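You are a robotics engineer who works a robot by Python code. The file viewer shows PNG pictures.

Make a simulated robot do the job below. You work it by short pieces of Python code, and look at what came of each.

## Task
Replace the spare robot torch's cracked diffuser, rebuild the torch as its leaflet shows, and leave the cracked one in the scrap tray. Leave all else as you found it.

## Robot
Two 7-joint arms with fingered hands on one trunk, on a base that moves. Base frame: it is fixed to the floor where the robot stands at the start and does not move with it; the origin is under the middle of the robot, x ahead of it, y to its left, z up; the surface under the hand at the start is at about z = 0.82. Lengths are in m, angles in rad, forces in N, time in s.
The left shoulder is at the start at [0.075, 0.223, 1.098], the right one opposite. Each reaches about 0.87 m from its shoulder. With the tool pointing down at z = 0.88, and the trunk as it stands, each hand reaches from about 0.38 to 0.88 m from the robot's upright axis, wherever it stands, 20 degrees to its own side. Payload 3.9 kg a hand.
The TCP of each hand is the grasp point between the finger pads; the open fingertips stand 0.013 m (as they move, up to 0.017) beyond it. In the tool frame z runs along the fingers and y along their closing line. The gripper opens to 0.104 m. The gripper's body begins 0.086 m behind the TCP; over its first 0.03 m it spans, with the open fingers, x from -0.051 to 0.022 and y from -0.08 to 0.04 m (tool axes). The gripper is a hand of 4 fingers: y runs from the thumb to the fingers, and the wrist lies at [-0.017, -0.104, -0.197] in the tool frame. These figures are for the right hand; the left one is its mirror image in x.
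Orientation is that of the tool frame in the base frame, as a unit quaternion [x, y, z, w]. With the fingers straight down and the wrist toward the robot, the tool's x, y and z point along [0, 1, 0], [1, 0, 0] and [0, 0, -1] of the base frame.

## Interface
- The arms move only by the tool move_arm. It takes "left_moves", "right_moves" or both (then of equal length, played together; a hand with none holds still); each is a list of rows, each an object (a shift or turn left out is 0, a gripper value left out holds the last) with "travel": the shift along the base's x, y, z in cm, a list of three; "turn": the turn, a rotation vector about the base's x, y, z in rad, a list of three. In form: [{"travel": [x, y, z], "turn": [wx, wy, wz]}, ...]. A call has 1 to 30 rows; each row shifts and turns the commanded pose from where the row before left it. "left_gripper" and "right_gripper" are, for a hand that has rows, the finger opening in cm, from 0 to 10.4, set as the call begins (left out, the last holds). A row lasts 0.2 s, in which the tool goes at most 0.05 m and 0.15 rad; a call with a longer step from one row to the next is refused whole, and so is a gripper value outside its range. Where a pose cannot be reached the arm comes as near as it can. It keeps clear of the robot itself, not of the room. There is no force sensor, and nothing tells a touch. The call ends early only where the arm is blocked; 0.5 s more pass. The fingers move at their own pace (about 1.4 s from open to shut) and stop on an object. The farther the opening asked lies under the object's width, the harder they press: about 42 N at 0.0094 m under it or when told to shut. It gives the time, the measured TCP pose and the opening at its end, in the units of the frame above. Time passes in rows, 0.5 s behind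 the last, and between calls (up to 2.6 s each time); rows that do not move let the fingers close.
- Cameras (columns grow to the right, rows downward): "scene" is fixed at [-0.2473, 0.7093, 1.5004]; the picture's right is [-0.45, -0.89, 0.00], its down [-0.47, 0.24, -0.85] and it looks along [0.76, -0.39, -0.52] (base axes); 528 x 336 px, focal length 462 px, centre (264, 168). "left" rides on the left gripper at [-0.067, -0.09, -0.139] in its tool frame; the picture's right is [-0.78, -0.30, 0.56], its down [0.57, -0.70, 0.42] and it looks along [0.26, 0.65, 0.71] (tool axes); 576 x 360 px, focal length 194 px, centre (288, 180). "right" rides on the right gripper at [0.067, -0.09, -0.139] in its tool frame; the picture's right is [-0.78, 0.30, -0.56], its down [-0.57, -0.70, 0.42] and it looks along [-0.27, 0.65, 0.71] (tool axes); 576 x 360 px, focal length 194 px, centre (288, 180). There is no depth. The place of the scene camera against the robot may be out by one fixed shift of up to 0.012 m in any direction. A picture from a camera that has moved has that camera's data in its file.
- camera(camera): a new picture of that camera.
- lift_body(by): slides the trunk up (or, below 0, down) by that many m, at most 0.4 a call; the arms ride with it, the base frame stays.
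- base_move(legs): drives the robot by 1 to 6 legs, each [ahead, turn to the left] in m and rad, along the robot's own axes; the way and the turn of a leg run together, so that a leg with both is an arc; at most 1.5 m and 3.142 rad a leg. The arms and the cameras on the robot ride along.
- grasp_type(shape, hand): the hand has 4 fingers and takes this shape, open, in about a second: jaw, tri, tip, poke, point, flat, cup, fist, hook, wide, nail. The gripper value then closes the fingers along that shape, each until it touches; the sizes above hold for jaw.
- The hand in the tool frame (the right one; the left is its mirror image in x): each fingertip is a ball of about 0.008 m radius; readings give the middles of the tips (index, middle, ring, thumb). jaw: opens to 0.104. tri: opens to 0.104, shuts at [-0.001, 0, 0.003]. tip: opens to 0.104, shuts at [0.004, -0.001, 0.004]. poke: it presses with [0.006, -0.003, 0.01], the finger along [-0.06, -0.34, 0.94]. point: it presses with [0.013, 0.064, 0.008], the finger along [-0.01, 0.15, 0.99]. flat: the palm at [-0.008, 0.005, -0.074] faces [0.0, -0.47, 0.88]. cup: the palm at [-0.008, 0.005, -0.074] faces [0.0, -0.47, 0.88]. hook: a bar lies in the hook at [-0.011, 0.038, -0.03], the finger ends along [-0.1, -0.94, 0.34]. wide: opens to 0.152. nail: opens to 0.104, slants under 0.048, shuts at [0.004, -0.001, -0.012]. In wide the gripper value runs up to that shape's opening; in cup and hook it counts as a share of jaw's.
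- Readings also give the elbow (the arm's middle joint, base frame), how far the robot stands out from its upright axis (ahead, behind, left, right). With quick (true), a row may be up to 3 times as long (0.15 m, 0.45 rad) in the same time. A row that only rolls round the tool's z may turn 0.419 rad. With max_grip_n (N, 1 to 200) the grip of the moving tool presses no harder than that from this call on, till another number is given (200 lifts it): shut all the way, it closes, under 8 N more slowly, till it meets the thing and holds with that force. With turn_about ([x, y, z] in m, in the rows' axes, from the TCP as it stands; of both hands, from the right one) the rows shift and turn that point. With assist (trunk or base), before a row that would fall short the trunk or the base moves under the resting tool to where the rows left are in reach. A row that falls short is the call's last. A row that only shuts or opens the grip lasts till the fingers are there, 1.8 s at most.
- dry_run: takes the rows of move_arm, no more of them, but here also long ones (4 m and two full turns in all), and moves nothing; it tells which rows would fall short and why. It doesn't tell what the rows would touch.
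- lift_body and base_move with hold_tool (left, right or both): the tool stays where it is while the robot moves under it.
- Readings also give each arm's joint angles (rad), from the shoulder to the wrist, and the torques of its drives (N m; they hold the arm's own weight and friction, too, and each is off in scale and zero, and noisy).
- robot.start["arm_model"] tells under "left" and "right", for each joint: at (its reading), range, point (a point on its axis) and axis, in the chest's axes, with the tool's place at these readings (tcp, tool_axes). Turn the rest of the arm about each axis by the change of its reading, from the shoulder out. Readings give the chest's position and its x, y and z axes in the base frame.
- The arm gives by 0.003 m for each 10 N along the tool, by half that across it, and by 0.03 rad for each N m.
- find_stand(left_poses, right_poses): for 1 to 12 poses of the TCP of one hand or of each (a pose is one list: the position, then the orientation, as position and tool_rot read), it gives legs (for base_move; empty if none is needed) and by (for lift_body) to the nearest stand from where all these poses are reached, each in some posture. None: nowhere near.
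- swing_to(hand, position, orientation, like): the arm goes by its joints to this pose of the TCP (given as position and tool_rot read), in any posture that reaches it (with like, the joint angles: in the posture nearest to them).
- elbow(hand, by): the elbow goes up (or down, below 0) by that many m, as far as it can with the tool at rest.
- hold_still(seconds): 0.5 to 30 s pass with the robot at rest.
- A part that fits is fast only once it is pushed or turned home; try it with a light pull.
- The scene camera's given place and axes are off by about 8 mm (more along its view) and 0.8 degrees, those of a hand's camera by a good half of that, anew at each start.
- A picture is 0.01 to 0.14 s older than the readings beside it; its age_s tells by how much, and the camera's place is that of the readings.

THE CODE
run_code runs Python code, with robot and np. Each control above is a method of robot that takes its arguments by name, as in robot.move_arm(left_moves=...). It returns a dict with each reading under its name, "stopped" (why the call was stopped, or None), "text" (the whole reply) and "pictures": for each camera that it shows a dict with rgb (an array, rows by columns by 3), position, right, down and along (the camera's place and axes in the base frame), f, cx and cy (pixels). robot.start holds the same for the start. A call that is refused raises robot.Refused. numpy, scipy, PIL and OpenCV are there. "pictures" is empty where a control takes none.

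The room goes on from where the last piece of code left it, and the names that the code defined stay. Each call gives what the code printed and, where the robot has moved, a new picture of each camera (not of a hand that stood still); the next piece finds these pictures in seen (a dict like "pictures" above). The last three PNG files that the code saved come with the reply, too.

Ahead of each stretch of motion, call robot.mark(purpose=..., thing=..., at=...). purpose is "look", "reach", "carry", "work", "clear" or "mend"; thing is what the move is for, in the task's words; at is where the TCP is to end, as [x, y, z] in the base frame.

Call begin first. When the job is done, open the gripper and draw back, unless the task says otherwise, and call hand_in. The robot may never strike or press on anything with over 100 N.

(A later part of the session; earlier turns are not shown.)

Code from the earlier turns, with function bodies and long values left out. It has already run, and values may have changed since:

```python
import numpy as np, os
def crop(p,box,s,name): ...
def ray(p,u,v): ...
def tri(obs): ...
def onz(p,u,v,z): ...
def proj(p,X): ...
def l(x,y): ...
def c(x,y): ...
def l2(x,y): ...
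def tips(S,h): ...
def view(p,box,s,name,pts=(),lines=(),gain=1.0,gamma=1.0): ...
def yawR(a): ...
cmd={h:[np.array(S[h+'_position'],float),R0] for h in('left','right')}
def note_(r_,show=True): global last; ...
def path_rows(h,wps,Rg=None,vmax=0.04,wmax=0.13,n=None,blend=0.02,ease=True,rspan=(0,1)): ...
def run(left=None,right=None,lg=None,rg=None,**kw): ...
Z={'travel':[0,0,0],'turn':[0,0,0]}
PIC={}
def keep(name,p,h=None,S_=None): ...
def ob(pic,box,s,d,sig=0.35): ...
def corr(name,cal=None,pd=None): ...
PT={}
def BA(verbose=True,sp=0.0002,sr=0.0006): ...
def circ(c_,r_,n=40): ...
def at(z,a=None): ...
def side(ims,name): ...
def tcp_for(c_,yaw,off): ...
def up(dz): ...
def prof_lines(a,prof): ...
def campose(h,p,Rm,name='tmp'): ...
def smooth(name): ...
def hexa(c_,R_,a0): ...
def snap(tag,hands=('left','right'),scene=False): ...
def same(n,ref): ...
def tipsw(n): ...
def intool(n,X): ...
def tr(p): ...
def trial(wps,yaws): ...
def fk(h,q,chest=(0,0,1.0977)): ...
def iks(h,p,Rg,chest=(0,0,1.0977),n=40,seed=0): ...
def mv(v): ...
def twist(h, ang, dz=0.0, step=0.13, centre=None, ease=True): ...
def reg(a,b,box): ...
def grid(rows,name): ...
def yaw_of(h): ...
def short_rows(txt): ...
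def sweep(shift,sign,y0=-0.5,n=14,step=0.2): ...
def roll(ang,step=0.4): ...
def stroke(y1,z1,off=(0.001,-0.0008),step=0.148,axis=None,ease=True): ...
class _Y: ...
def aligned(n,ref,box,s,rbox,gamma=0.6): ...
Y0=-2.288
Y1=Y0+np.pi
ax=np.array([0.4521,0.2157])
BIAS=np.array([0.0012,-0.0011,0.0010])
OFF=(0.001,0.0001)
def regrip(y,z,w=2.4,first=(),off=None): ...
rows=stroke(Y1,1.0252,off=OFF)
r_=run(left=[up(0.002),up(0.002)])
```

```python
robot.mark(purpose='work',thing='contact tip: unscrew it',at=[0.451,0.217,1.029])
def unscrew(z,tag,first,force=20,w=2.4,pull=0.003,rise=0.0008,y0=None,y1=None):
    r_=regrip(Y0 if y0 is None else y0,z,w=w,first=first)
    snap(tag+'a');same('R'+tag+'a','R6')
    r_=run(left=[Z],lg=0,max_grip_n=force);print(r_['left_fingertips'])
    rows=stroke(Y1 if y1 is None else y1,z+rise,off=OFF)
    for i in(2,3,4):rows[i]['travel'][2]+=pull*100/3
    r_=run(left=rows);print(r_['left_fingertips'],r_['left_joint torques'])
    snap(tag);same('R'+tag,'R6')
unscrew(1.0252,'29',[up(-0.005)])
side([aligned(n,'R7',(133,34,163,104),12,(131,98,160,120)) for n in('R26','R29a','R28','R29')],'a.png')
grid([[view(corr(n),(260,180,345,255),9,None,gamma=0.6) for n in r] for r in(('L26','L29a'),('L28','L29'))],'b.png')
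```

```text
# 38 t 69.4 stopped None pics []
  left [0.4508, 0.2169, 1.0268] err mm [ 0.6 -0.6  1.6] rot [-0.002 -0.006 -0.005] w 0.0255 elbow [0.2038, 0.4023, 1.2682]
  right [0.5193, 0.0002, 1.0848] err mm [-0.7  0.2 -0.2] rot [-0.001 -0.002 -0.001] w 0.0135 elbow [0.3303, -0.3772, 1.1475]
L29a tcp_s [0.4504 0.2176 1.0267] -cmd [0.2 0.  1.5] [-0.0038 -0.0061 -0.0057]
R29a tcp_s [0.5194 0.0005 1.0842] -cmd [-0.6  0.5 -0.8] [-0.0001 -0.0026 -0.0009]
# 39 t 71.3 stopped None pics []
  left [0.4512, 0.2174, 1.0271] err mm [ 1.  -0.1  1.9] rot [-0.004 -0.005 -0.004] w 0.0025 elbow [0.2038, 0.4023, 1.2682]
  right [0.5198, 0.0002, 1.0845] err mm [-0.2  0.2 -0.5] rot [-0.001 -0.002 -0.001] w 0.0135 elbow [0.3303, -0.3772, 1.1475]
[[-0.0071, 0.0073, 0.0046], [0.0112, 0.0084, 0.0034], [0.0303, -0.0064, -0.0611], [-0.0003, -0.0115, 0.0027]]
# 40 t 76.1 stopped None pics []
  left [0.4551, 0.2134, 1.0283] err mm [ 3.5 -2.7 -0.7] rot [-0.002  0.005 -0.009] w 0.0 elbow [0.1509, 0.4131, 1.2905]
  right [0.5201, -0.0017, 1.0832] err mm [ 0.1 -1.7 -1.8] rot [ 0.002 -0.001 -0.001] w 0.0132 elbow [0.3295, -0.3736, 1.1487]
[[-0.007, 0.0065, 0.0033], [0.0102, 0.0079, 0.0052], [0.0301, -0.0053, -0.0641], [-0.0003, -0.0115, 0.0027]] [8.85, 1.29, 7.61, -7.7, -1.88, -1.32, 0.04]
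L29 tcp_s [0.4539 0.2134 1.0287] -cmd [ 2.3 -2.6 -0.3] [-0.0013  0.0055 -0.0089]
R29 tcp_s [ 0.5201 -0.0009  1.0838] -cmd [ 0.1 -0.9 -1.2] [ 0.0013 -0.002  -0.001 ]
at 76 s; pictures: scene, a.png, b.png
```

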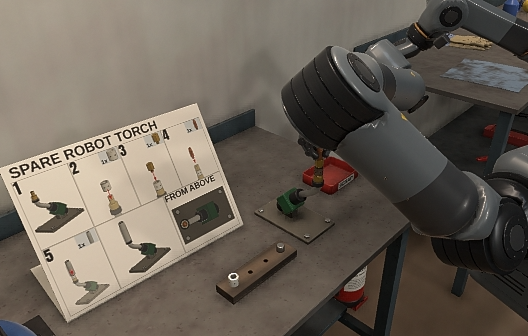

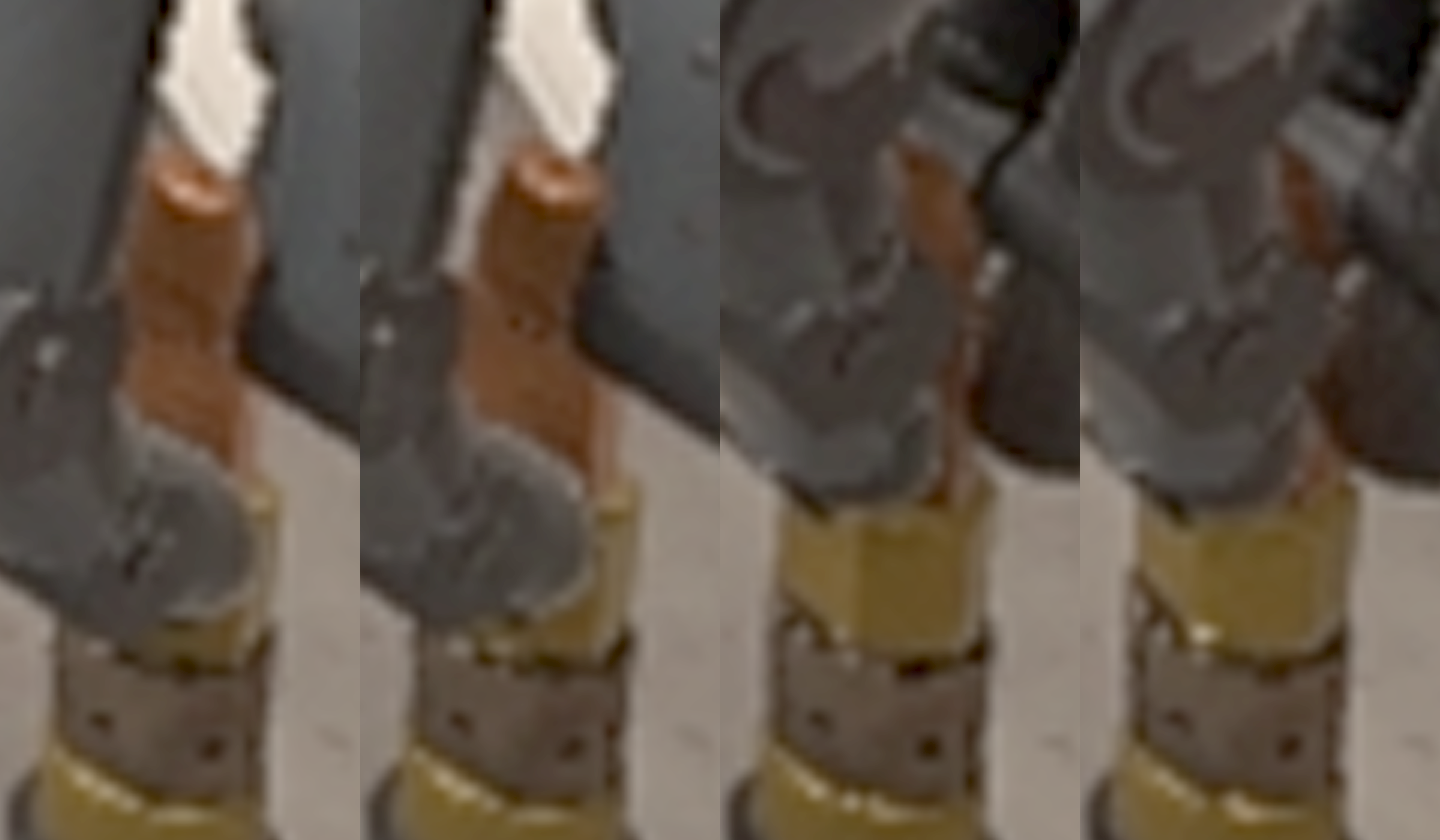

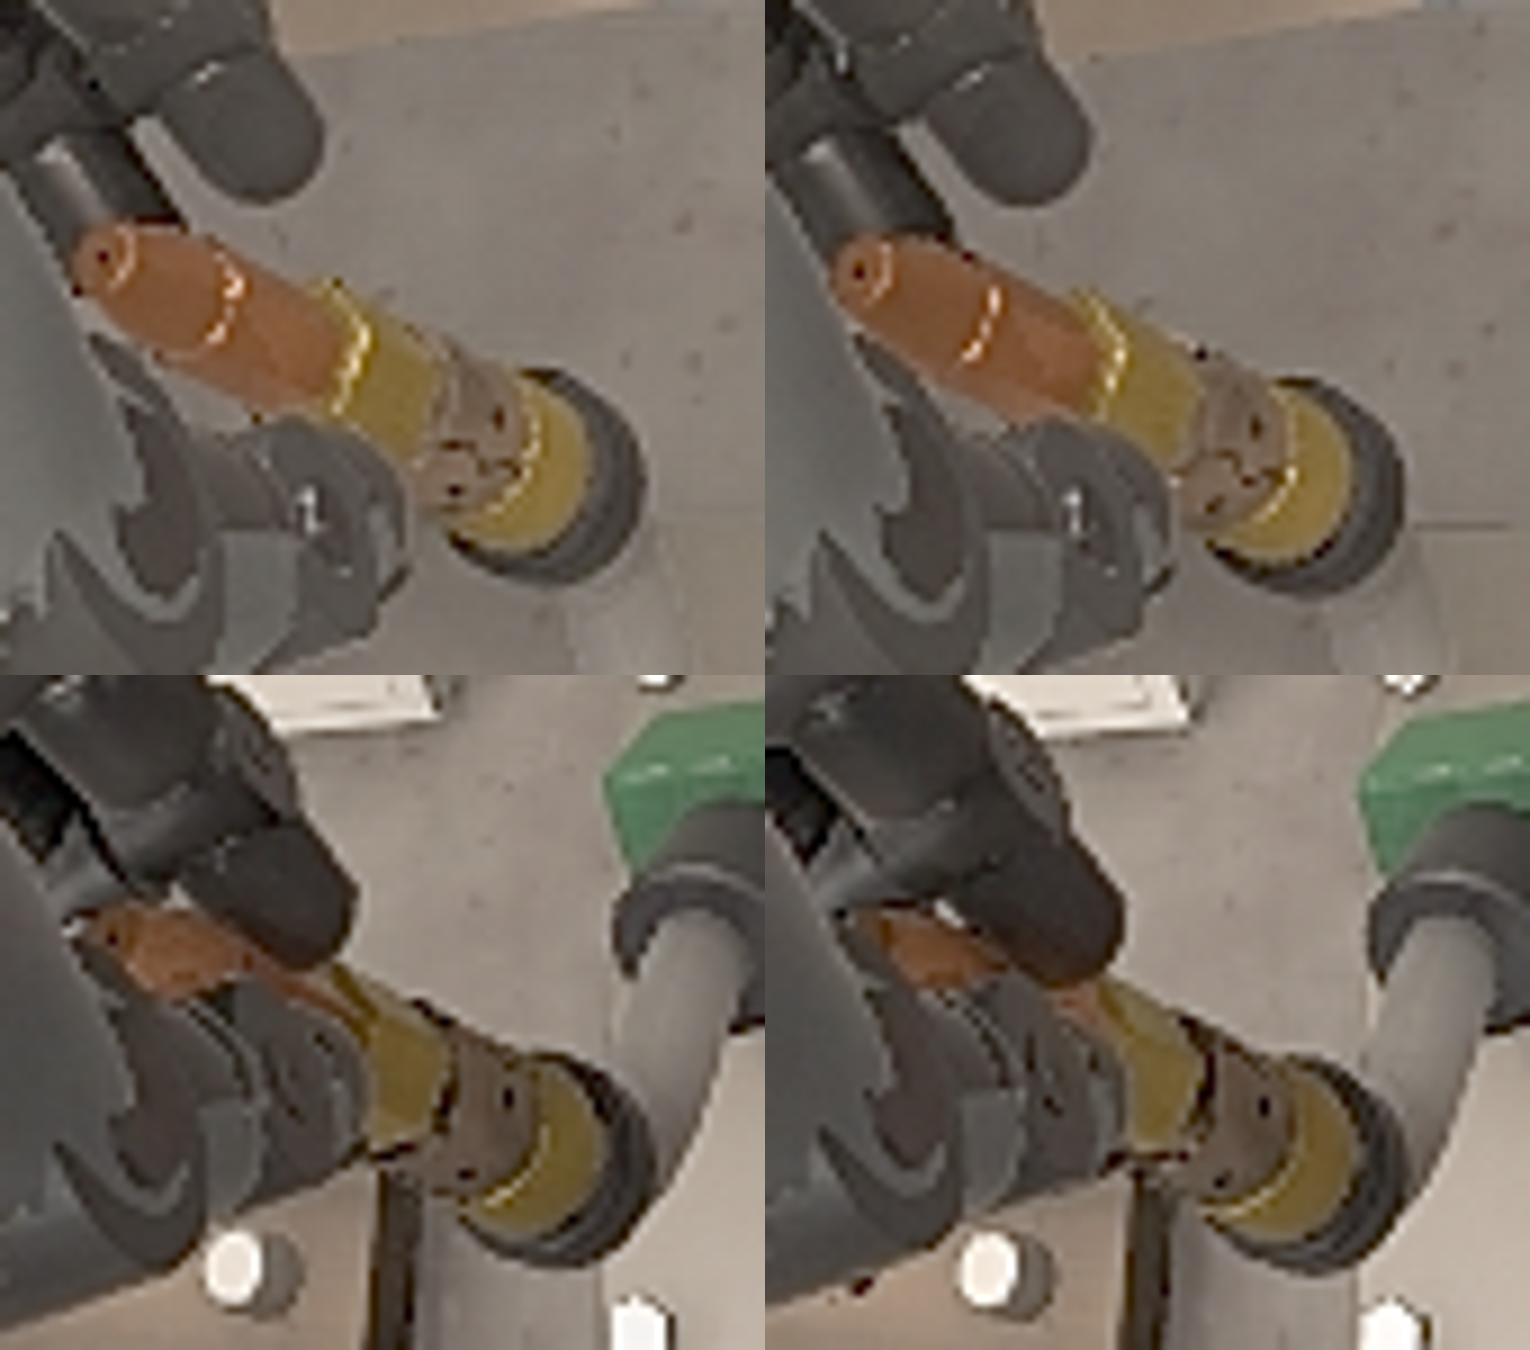

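```python
r_=run(left=[up(-0.002)]+roll(-0.75),lg=2.4);print(r_['left_fingertips'],r_['left_joint torques'])
snap('30',scene=True);same('R30','R6')
side([aligned(n,'R7',(133,40,163,104),17,(131,98,160,120)) for n in('R7','R24','R30')],'a.png')
side([view(corr(n),(260,180,345,255),9,None,gamma=0.6) for n in('L24','L30')],'b.png')
```

```text
# 41 t 77.4 stopped None pics []
  left [0.452, 0.2162, 1.0289] err mm [0.4 0.1 1.9] rot [ 0.006 -0.005 -0.003] w 0.0243 elbow [0.1076, 0.4802, 1.2217]
  right [0.5194, 0.0003, 1.0829] err mm [-0.6  0.3 -2.1] rot [-0.001 -0.002  0.   ] w 0.0133 elbow [0.3295, -0.3736, 1.1487]
[[-0.0091, 0.02, 0.0039], [0.0112, 0.0206, 0.0044], [0.031, -0.0069, -0.057], [0.0003, -0.0217, 0.0019]] [6.01, 4.19, 7.36, -4.71, -1.2, 0.24, 0.11]
L30 tcp_s [0.4518 0.2168 1.0285] -cmd [0.2 0.7 1.5] [ 0.0071 -0.0051 -0.004 ]
R30 tcp_s [0.52   0.0008 1.0825] -cmd [-0.   0.8 -2.5] [-0.001  -0.0019  0.0002]
at 77 s; pictures: scene, left, a.png, b.png
```

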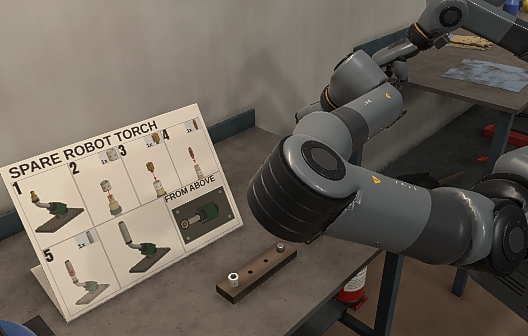

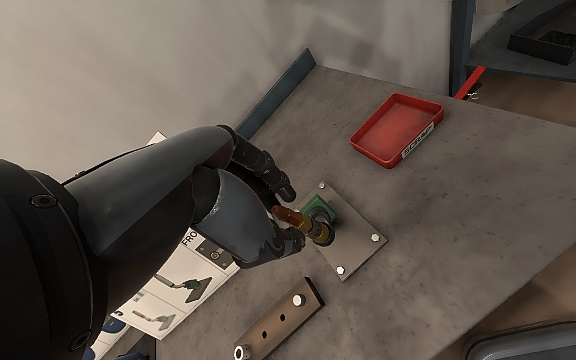

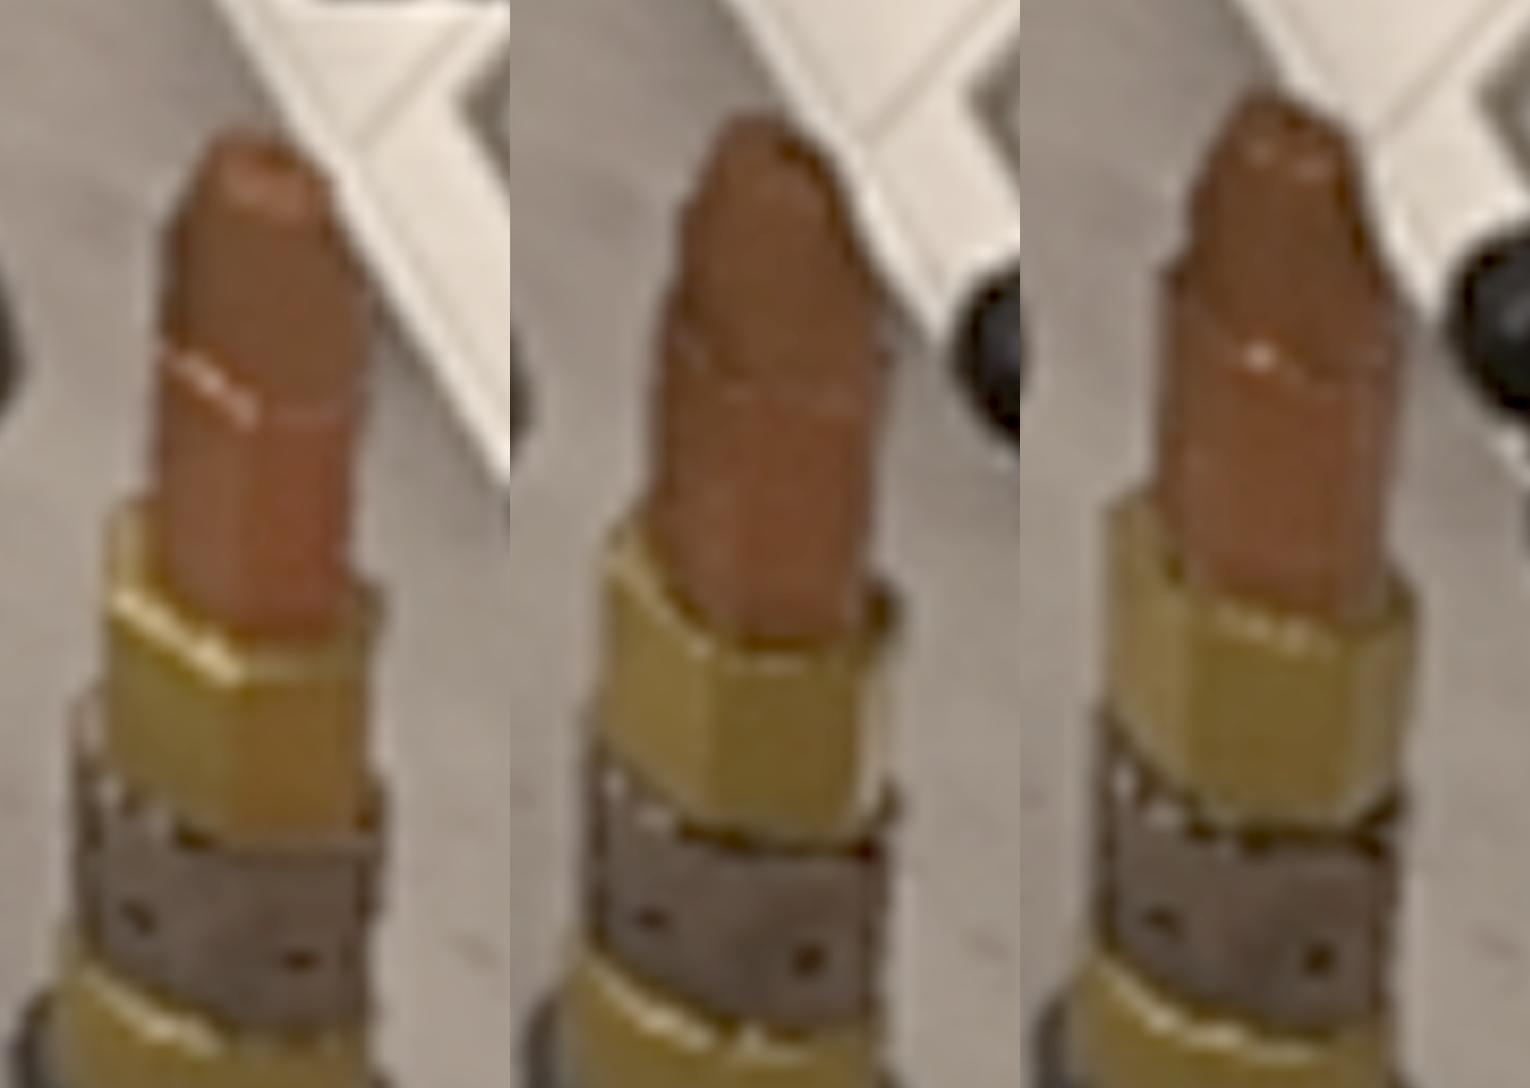

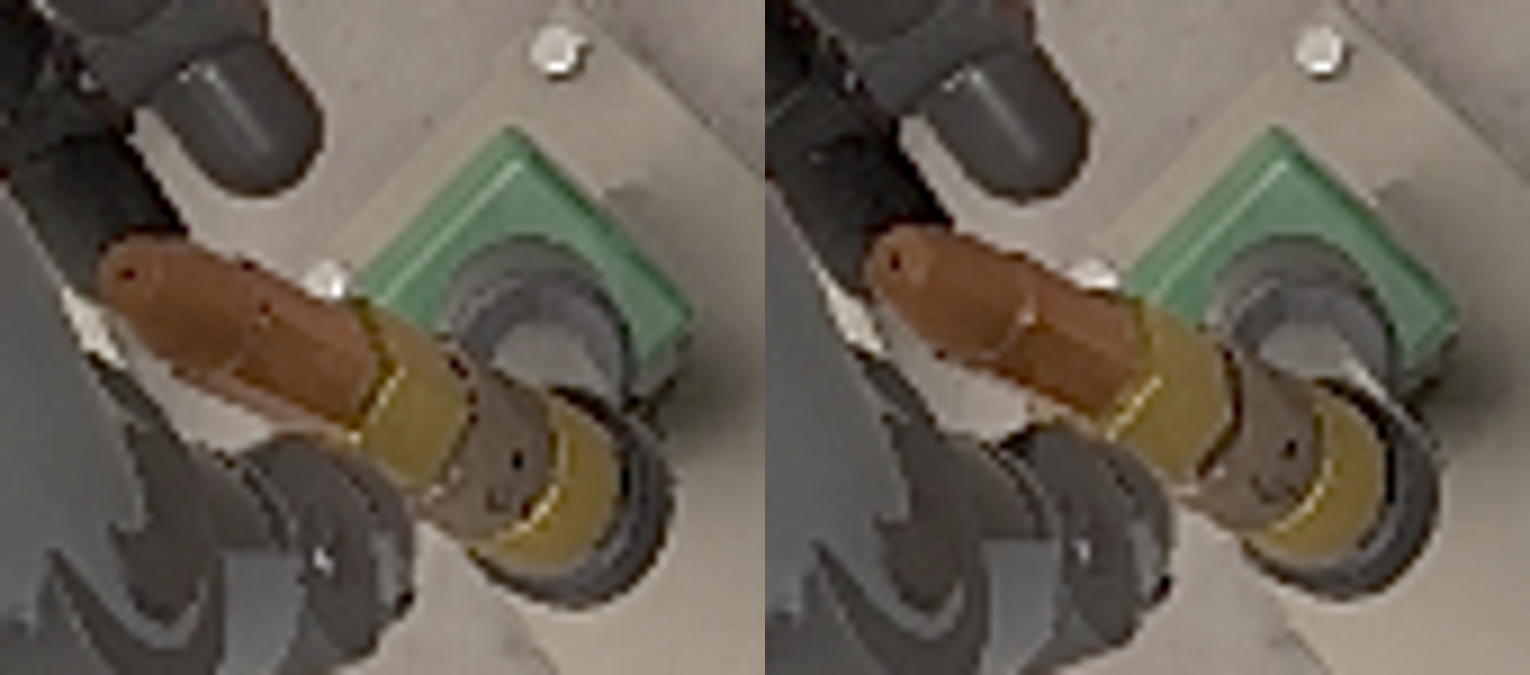

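```python
def shifted(n,ref,rbox):
    # camera of picture n = camera of ref, with the principal point moved by the measured picture shift
    d,cc=reg(ref,n,rbox);q=corr(ref);q['rgb']=PIC[n]['rgb'];q['cx']=288+d[0];q['cy']=180+d[1];return q
axv=PT['tip'][:2];zt=PT['tip'][2]
def model(a,dt,dh):
    return [circ(at(zt+dt,axv),0.003),hexa(at(zt-0.0132+dt,axv),0.0063,19+a),hexa(at(zt-0.0325+dh,axv),0.0085,19+a),hexa(at(zt-0.0495+dh,axv),0.0085,19+a)]
q7=shifted('R7','R6',(131,98,160,120));q30=shifted('R30','R6',(131,98,160,120))
b=(133,42,163,100)
side([view(q7,b,17,None,lines=model(0,0,0),gamma=0.6),view(q30,b,17,None,lines=model(-22,0.003,0.003),gamma=0.6),view(q30,b,17,None,lines=model(-22,0.003,0.001),gamma=0.6)],'a.png')
view(PIC['L30'],(265,195,340,255),18,'b.png',gamma=0.6)
view(PIC['L7'],(265,195,340,255),18,'c.png',gamma=0.6)
```

```text
at 77 s; pictures: a.png, b.png, c.png
```

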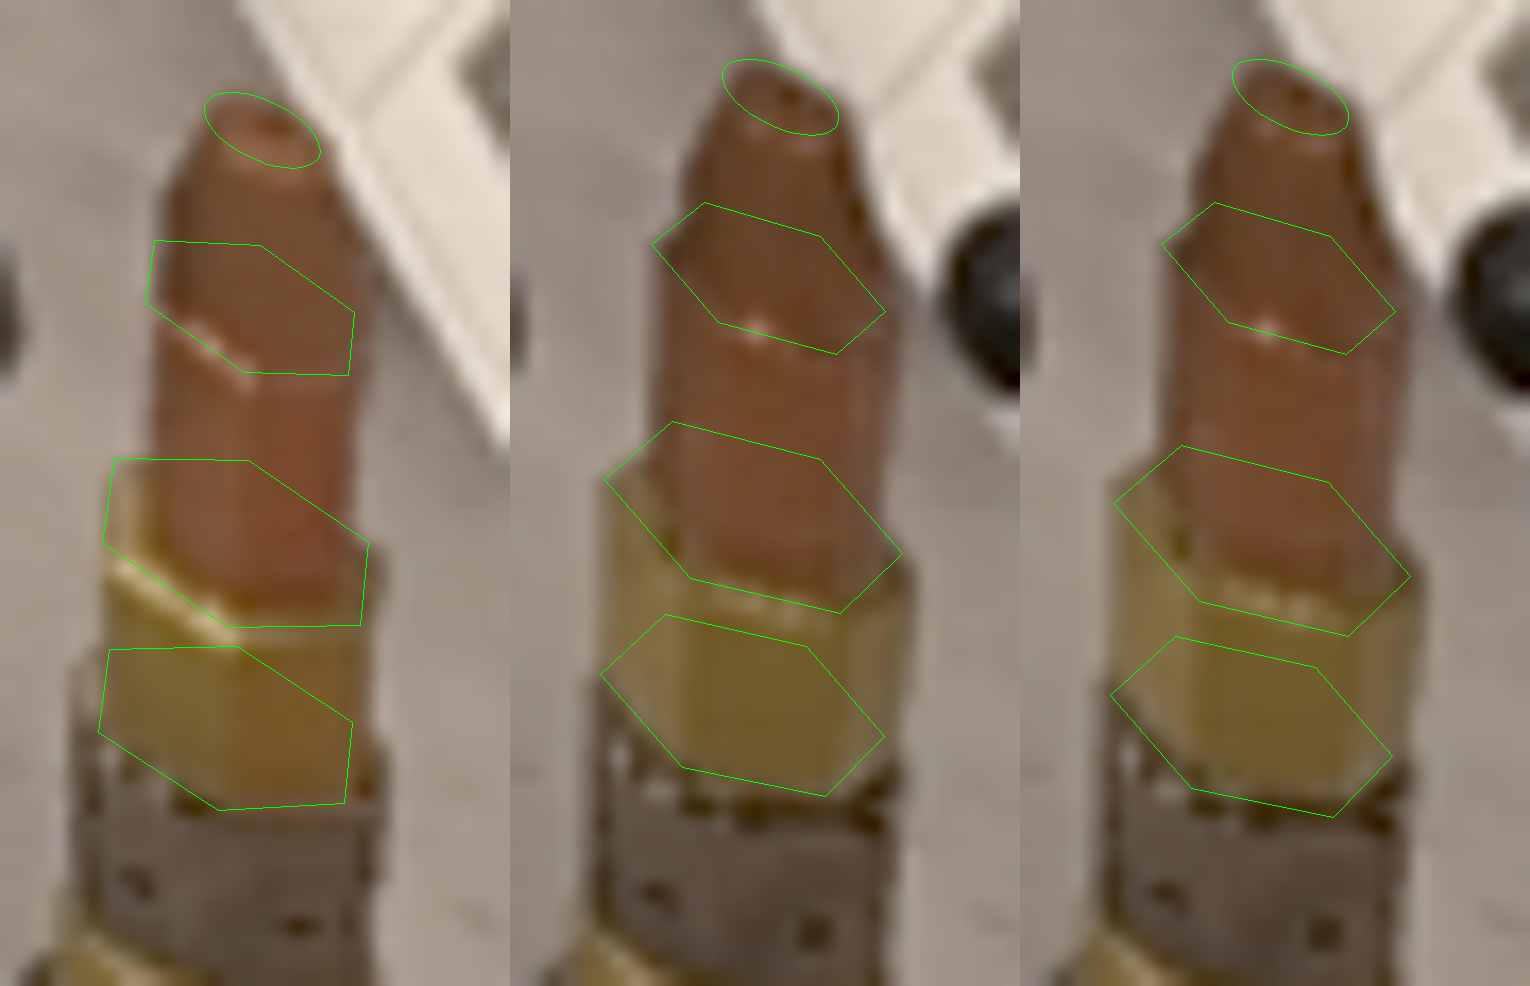

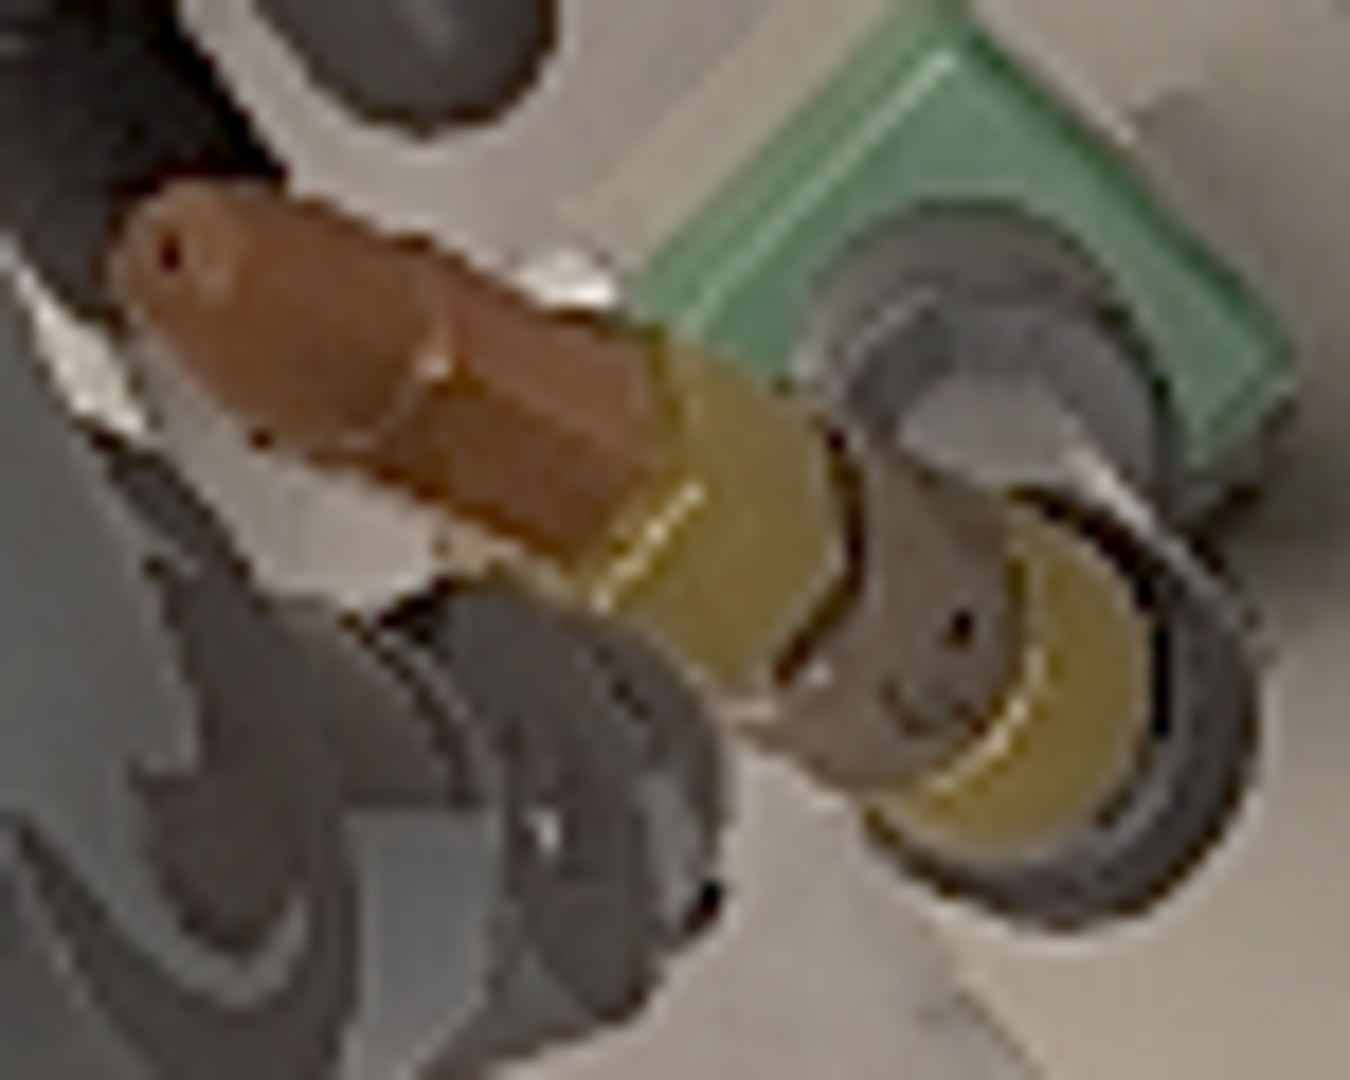

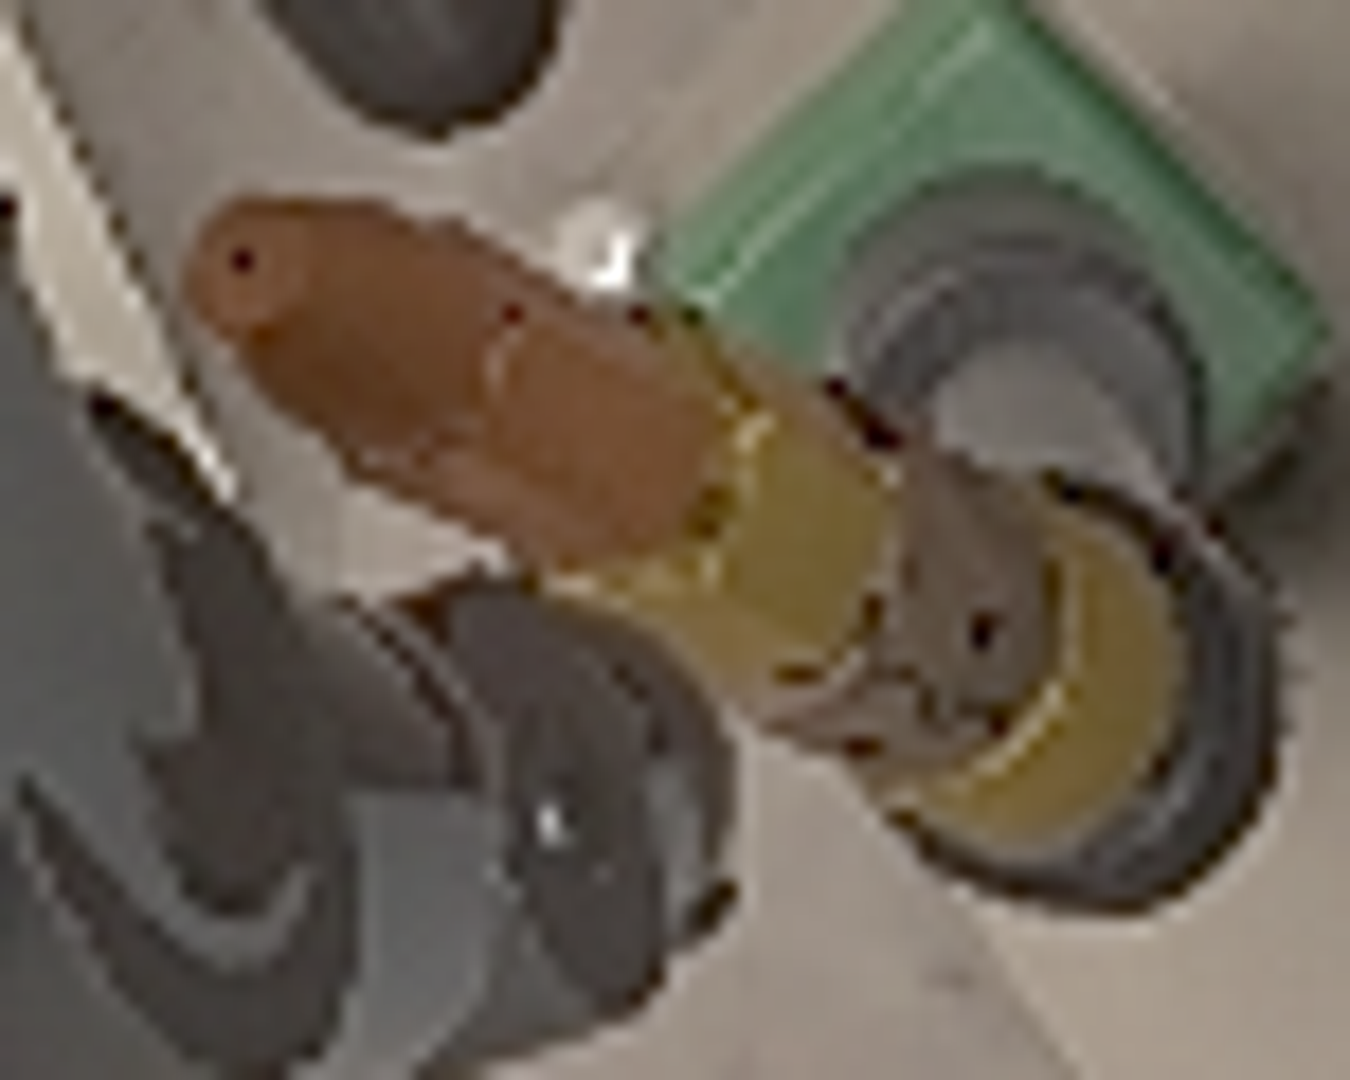

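```python
robot.mark(purpose='work',thing='tip holder with its contact tip: unscrew it',at=[0.451,0.217,1.011])
BIAS=np.array([0.0009,-0.0008,0.0012])
YH=-1.62
g=tcp_for(np.r_[ax-BIAS[:2],1.0098],YH,OFF)
rows=roll(YH-yaw_of('left'))+path_rows('left',[g],vmax=0.009,ease=False)
print(robot.dry_run(left_moves=rows+[{'turn':[0,0,2.47]}])['text'].split('\n')[0])
r_=run(left=rows,lg=2.9);print(r_['left_fingertips'],r_['left_joint torques'])
snap('31',scene=True);same('R31','R6')
print(intool('L31',at(1.0075,axv)))
TT=[list(t)+[0.007] for t in tipsw('L31')]+[PT[k] for k in('bNL','bNR','bFR','bFL')]
side([view(corr('L31'),(245,170,345,265),8,None,TT,lines=model(-22,0.003,0.003),gamma=0.6),view(corr('R31'),(110,25,190,130),8,None,TT,gamma=0.6)],'a.png')
```

```text
every row is in reach
# 42 t 79.3 stopped None pics []
  left [0.4515, 0.2154, 1.0099] err mm [ 1.3 -1.2  0.1] rot [-0.004 -0.002 -0.005] w 0.0272 elbow [0.1482, 0.4466, 1.2537]
  right [0.5195, -0.0001, 1.083] err mm [-0.5 -0.1 -2. ] rot [-0.001 -0.002  0.   ] w 0.0133 elbow [0.3318, -0.3762, 1.1483]
[[-0.0087, 0.0221, 0.0039], [0.011, 0.0221, 0.0049], [0.0295, -0.0064, -0.054], [0.0, -0.0229, 0.0029]] [8.77, 3.43, 8.59, -4.87, -0.01, 0.24, 0.06]
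L31 tcp_s [0.4513 0.2163 1.0104] -cmd [ 1.1 -0.4  0.6] [-0.0038 -0.0028 -0.005 ]
R31 tcp_s [0.52   0.0003 1.0826] -cmd [ 0.   0.3 -2.4] [-0.001 -0.002 -0.   ]
[0.0004 0.0003 0.0029]
at 79 s; pictures: scene, left, a.png
```

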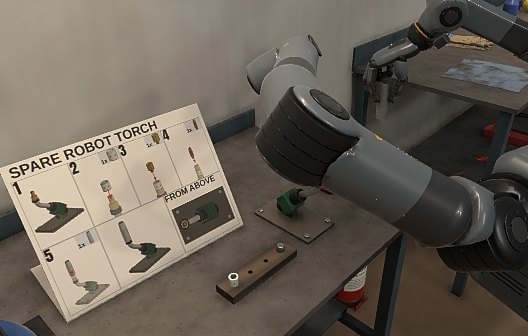

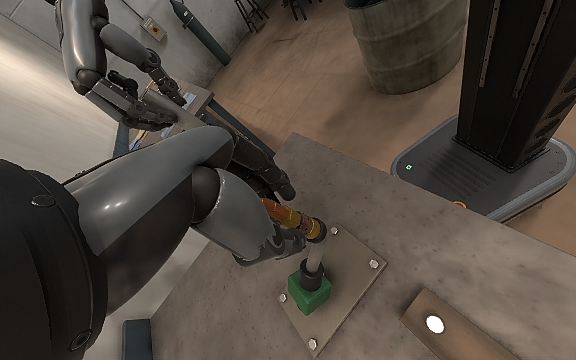

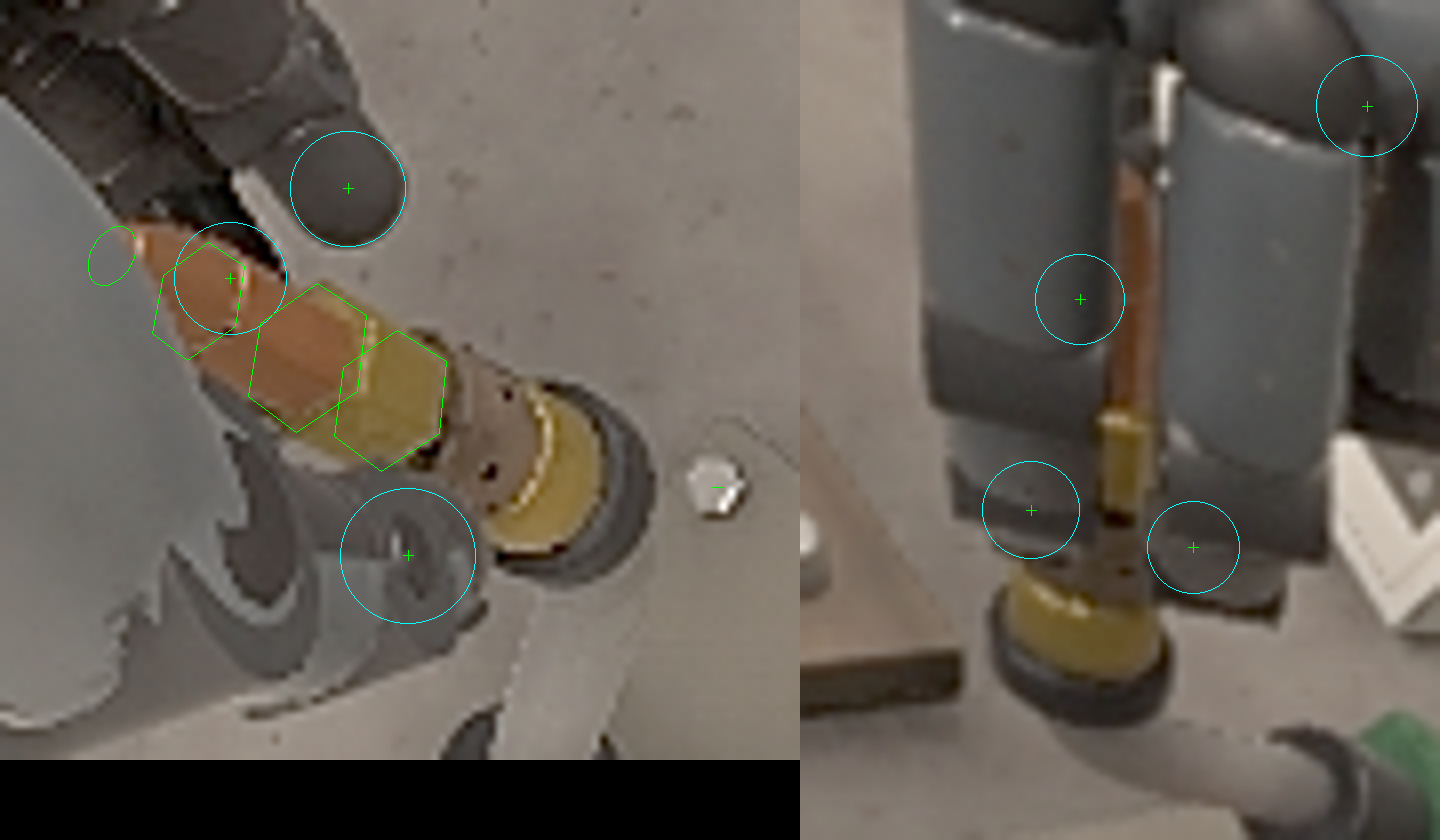

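```python
r_=run(left=[up(0.001),Z],lg=0,max_grip_n=20);print(r_['left_fingertips'])
snap('32');same('R32','R6')
z0=cmd['left'][0][2]
rows=stroke(-0.3,z0+0.0005,off=OFF)
for i in(1,2,3):rows[i]['travel'][2]+=0.1
r_=run(left=rows);print(r_['left_fingertips'],r_['left_joint torques'])
snap('33');same('R33','R6')
side([view(corr('L32'),(255,180,345,260),8,None,gamma=0.6),view(corr('L33'),(255,180,345,260),8,None,gamma=0.6)],'a.png')
view(corr('R33'),(110,25,190,130),10,'b.png',gamma=0.6)
```

```text
# 43 t 80.8 stopped None pics []
  left [0.4513, 0.2174, 1.0112] err mm [1.1 0.8 0.4] rot [-0.004  0.    -0.005] w 0.0082 elbow [0.1479, 0.4463, 1.256]
  right [0.5195, 0.0005, 1.083] err mm [-0.5  0.5 -2. ] rot [-0.001 -0.002  0.   ] w 0.0133 elbow [0.331, -0.3729, 1.1494]
[[-0.008, 0.0132, 0.0043], [0.0114, 0.0112, 0.0045], [0.0301, -0.0069, -0.0583], [0.0015, -0.013, 0.0031]]
L32 tcp_s [0.4514 0.2173 1.0117] -cmd [1.2 0.6 0.9] [-0.0035 -0.0023 -0.005 ]
R32 tcp_s [0.52   0.001  1.0826] -cmd [ 0.   1.  -2.4] [-0.0013 -0.0019  0.0001]
# 44 t 83.3 stopped None pics []
  left [0.4499, 0.2151, 1.0113] err mm [-0.9 -0.5 -3. ] rot [-0.002 -0.001 -0.004] w 0.0079 elbow [0.092, 0.4941, 1.1906]
  right [0.5191, 0.0007, 1.0833] err mm [-0.9  0.7 -1.7] rot [-0.001 -0.002  0.   ] w 0.0133 elbow [0.331, -0.3729, 1.1494]
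[[-0.0079, 0.0116, 0.003], [0.0109, 0.01, 0.0023], [0.0298, -0.0057, -0.0648], [0.0003, -0.0118, 0.0034]] [8.18, 5.9, 10.75, -6.49, -2.06, 1.55, 0.17]
L33 tcp_s [0.4496 0.2155 1.0119] -cmd [-1.2 -0.1 -2.4] [-0.0011 -0.0016 -0.0045]
R33 tcp_s [0.5196 0.0012 1.0829] -cmd [-0.4  1.2 -2.1] [-0.0014 -0.0021  0.0001]
at 83 s; pictures: scene, left, a.png, b.png
```

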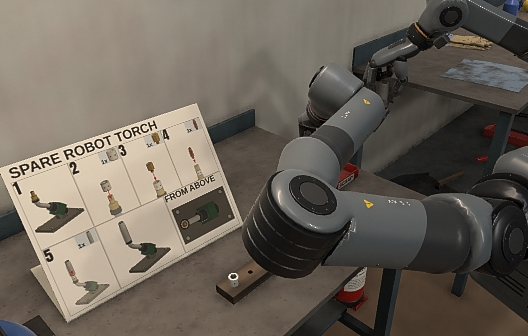

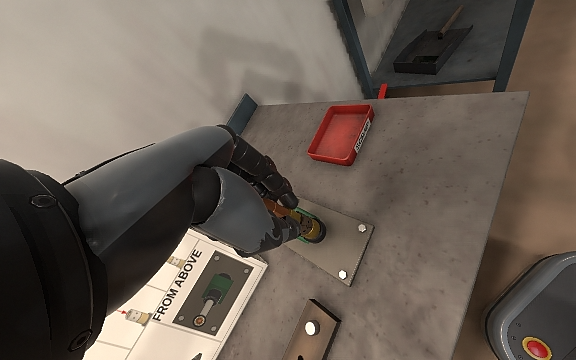

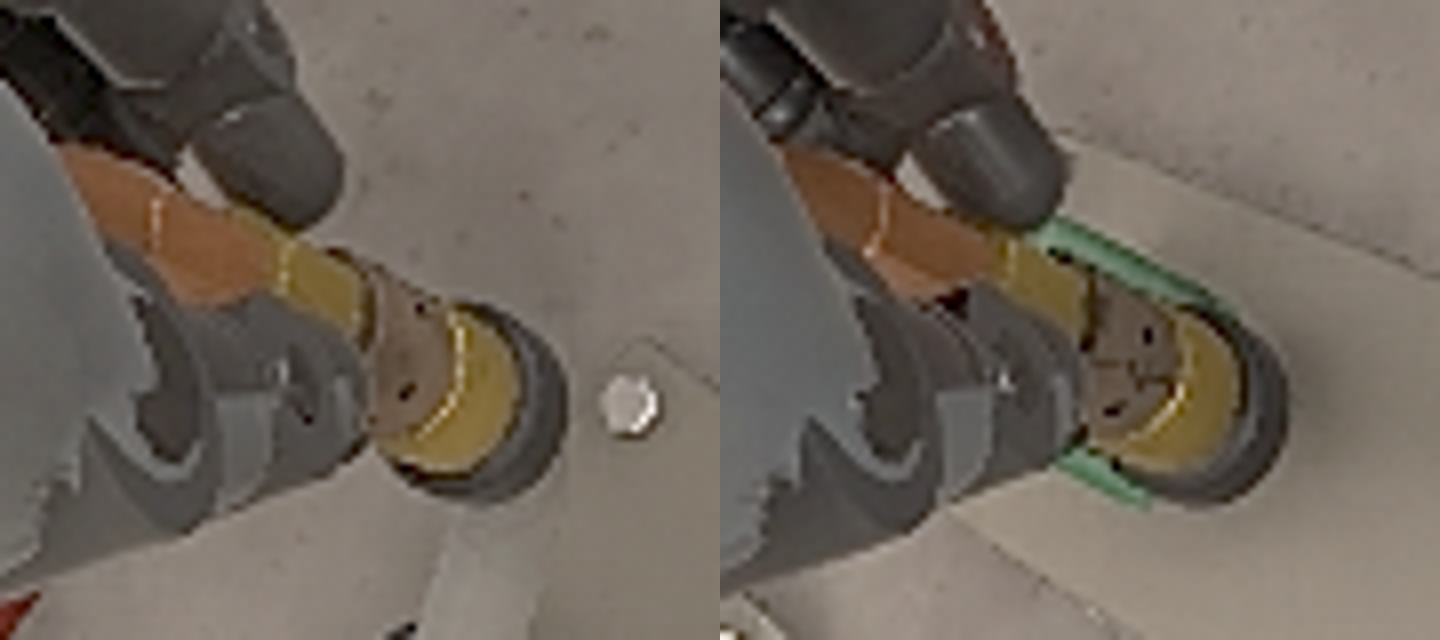

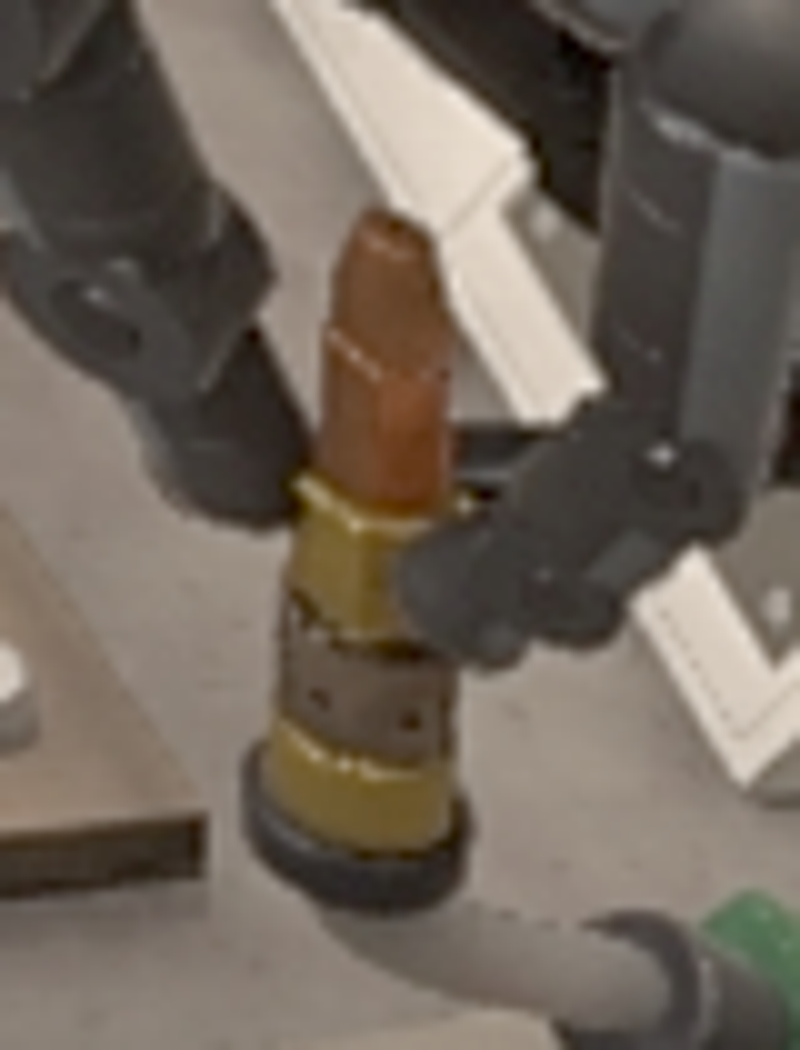

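```python
BIAS=np.array([0.0009,-0.0011,0.0012])
rows=stroke(0.998,cmd['left'][0][2],off=OFF,ease=False)
print(robot.dry_run(left_moves=rows)['text'].split('\n')[0])
r_=run(left=rows);print(r_['left_fingertips'],r_['left_joint torques'],r_['left_joint angles'])
snap('34',scene=True);same('R34','R6')
side([view(corr('L33'),(255,180,345,260),8,None,gamma=0.6),view(corr('L34'),(255,180,345,260),8,None,gamma=0.6)],'a.png')
side([aligned(n,'R7',(123,34,173,114),12,(131,98,160,120)) for n in('R33','R34')],'b.png')
```

```text
every row is in reach
# 45 t 85.6 stopped None pics []
  left [0.4524, 0.2134, 1.0134] err mm [ 0.4 -2.8 -0.9] rot [-0.001 -0.004 -0.005] w 0.0079 elbow [0.1776, 0.4162, 1.2724]
  right [0.5195, -0.0002, 1.0826] err mm [-0.5 -0.2 -2.4] rot [-0.001 -0.002  0.   ] w 0.0133 elbow [0.3335, -0.3778, 1.1478]
[[-0.0079, 0.0116, 0.003], [0.0109, 0.01, 0.0023], [0.0298, -0.0057, -0.0648], [0.0003, -0.0118, 0.0034]] [9.68, -0.88, 7.63, -7.62, -2.12, -1.87, 0.01] [-0.766, 2.377, 1.145, 2.356, 1.63, -1.639, 2.241]
L34 tcp_s [0.4522 0.2137 1.0134] -cmd [ 0.3 -2.4 -0.9] [-0.0005 -0.001  -0.005 ]
R34 tcp_s [0.52   0.0002 1.0822] -cmd [ 0.   0.2 -2.8] [-0.001  -0.0019  0.0001]
at 86 s; pictures: scene, left, a.png, b.png
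```

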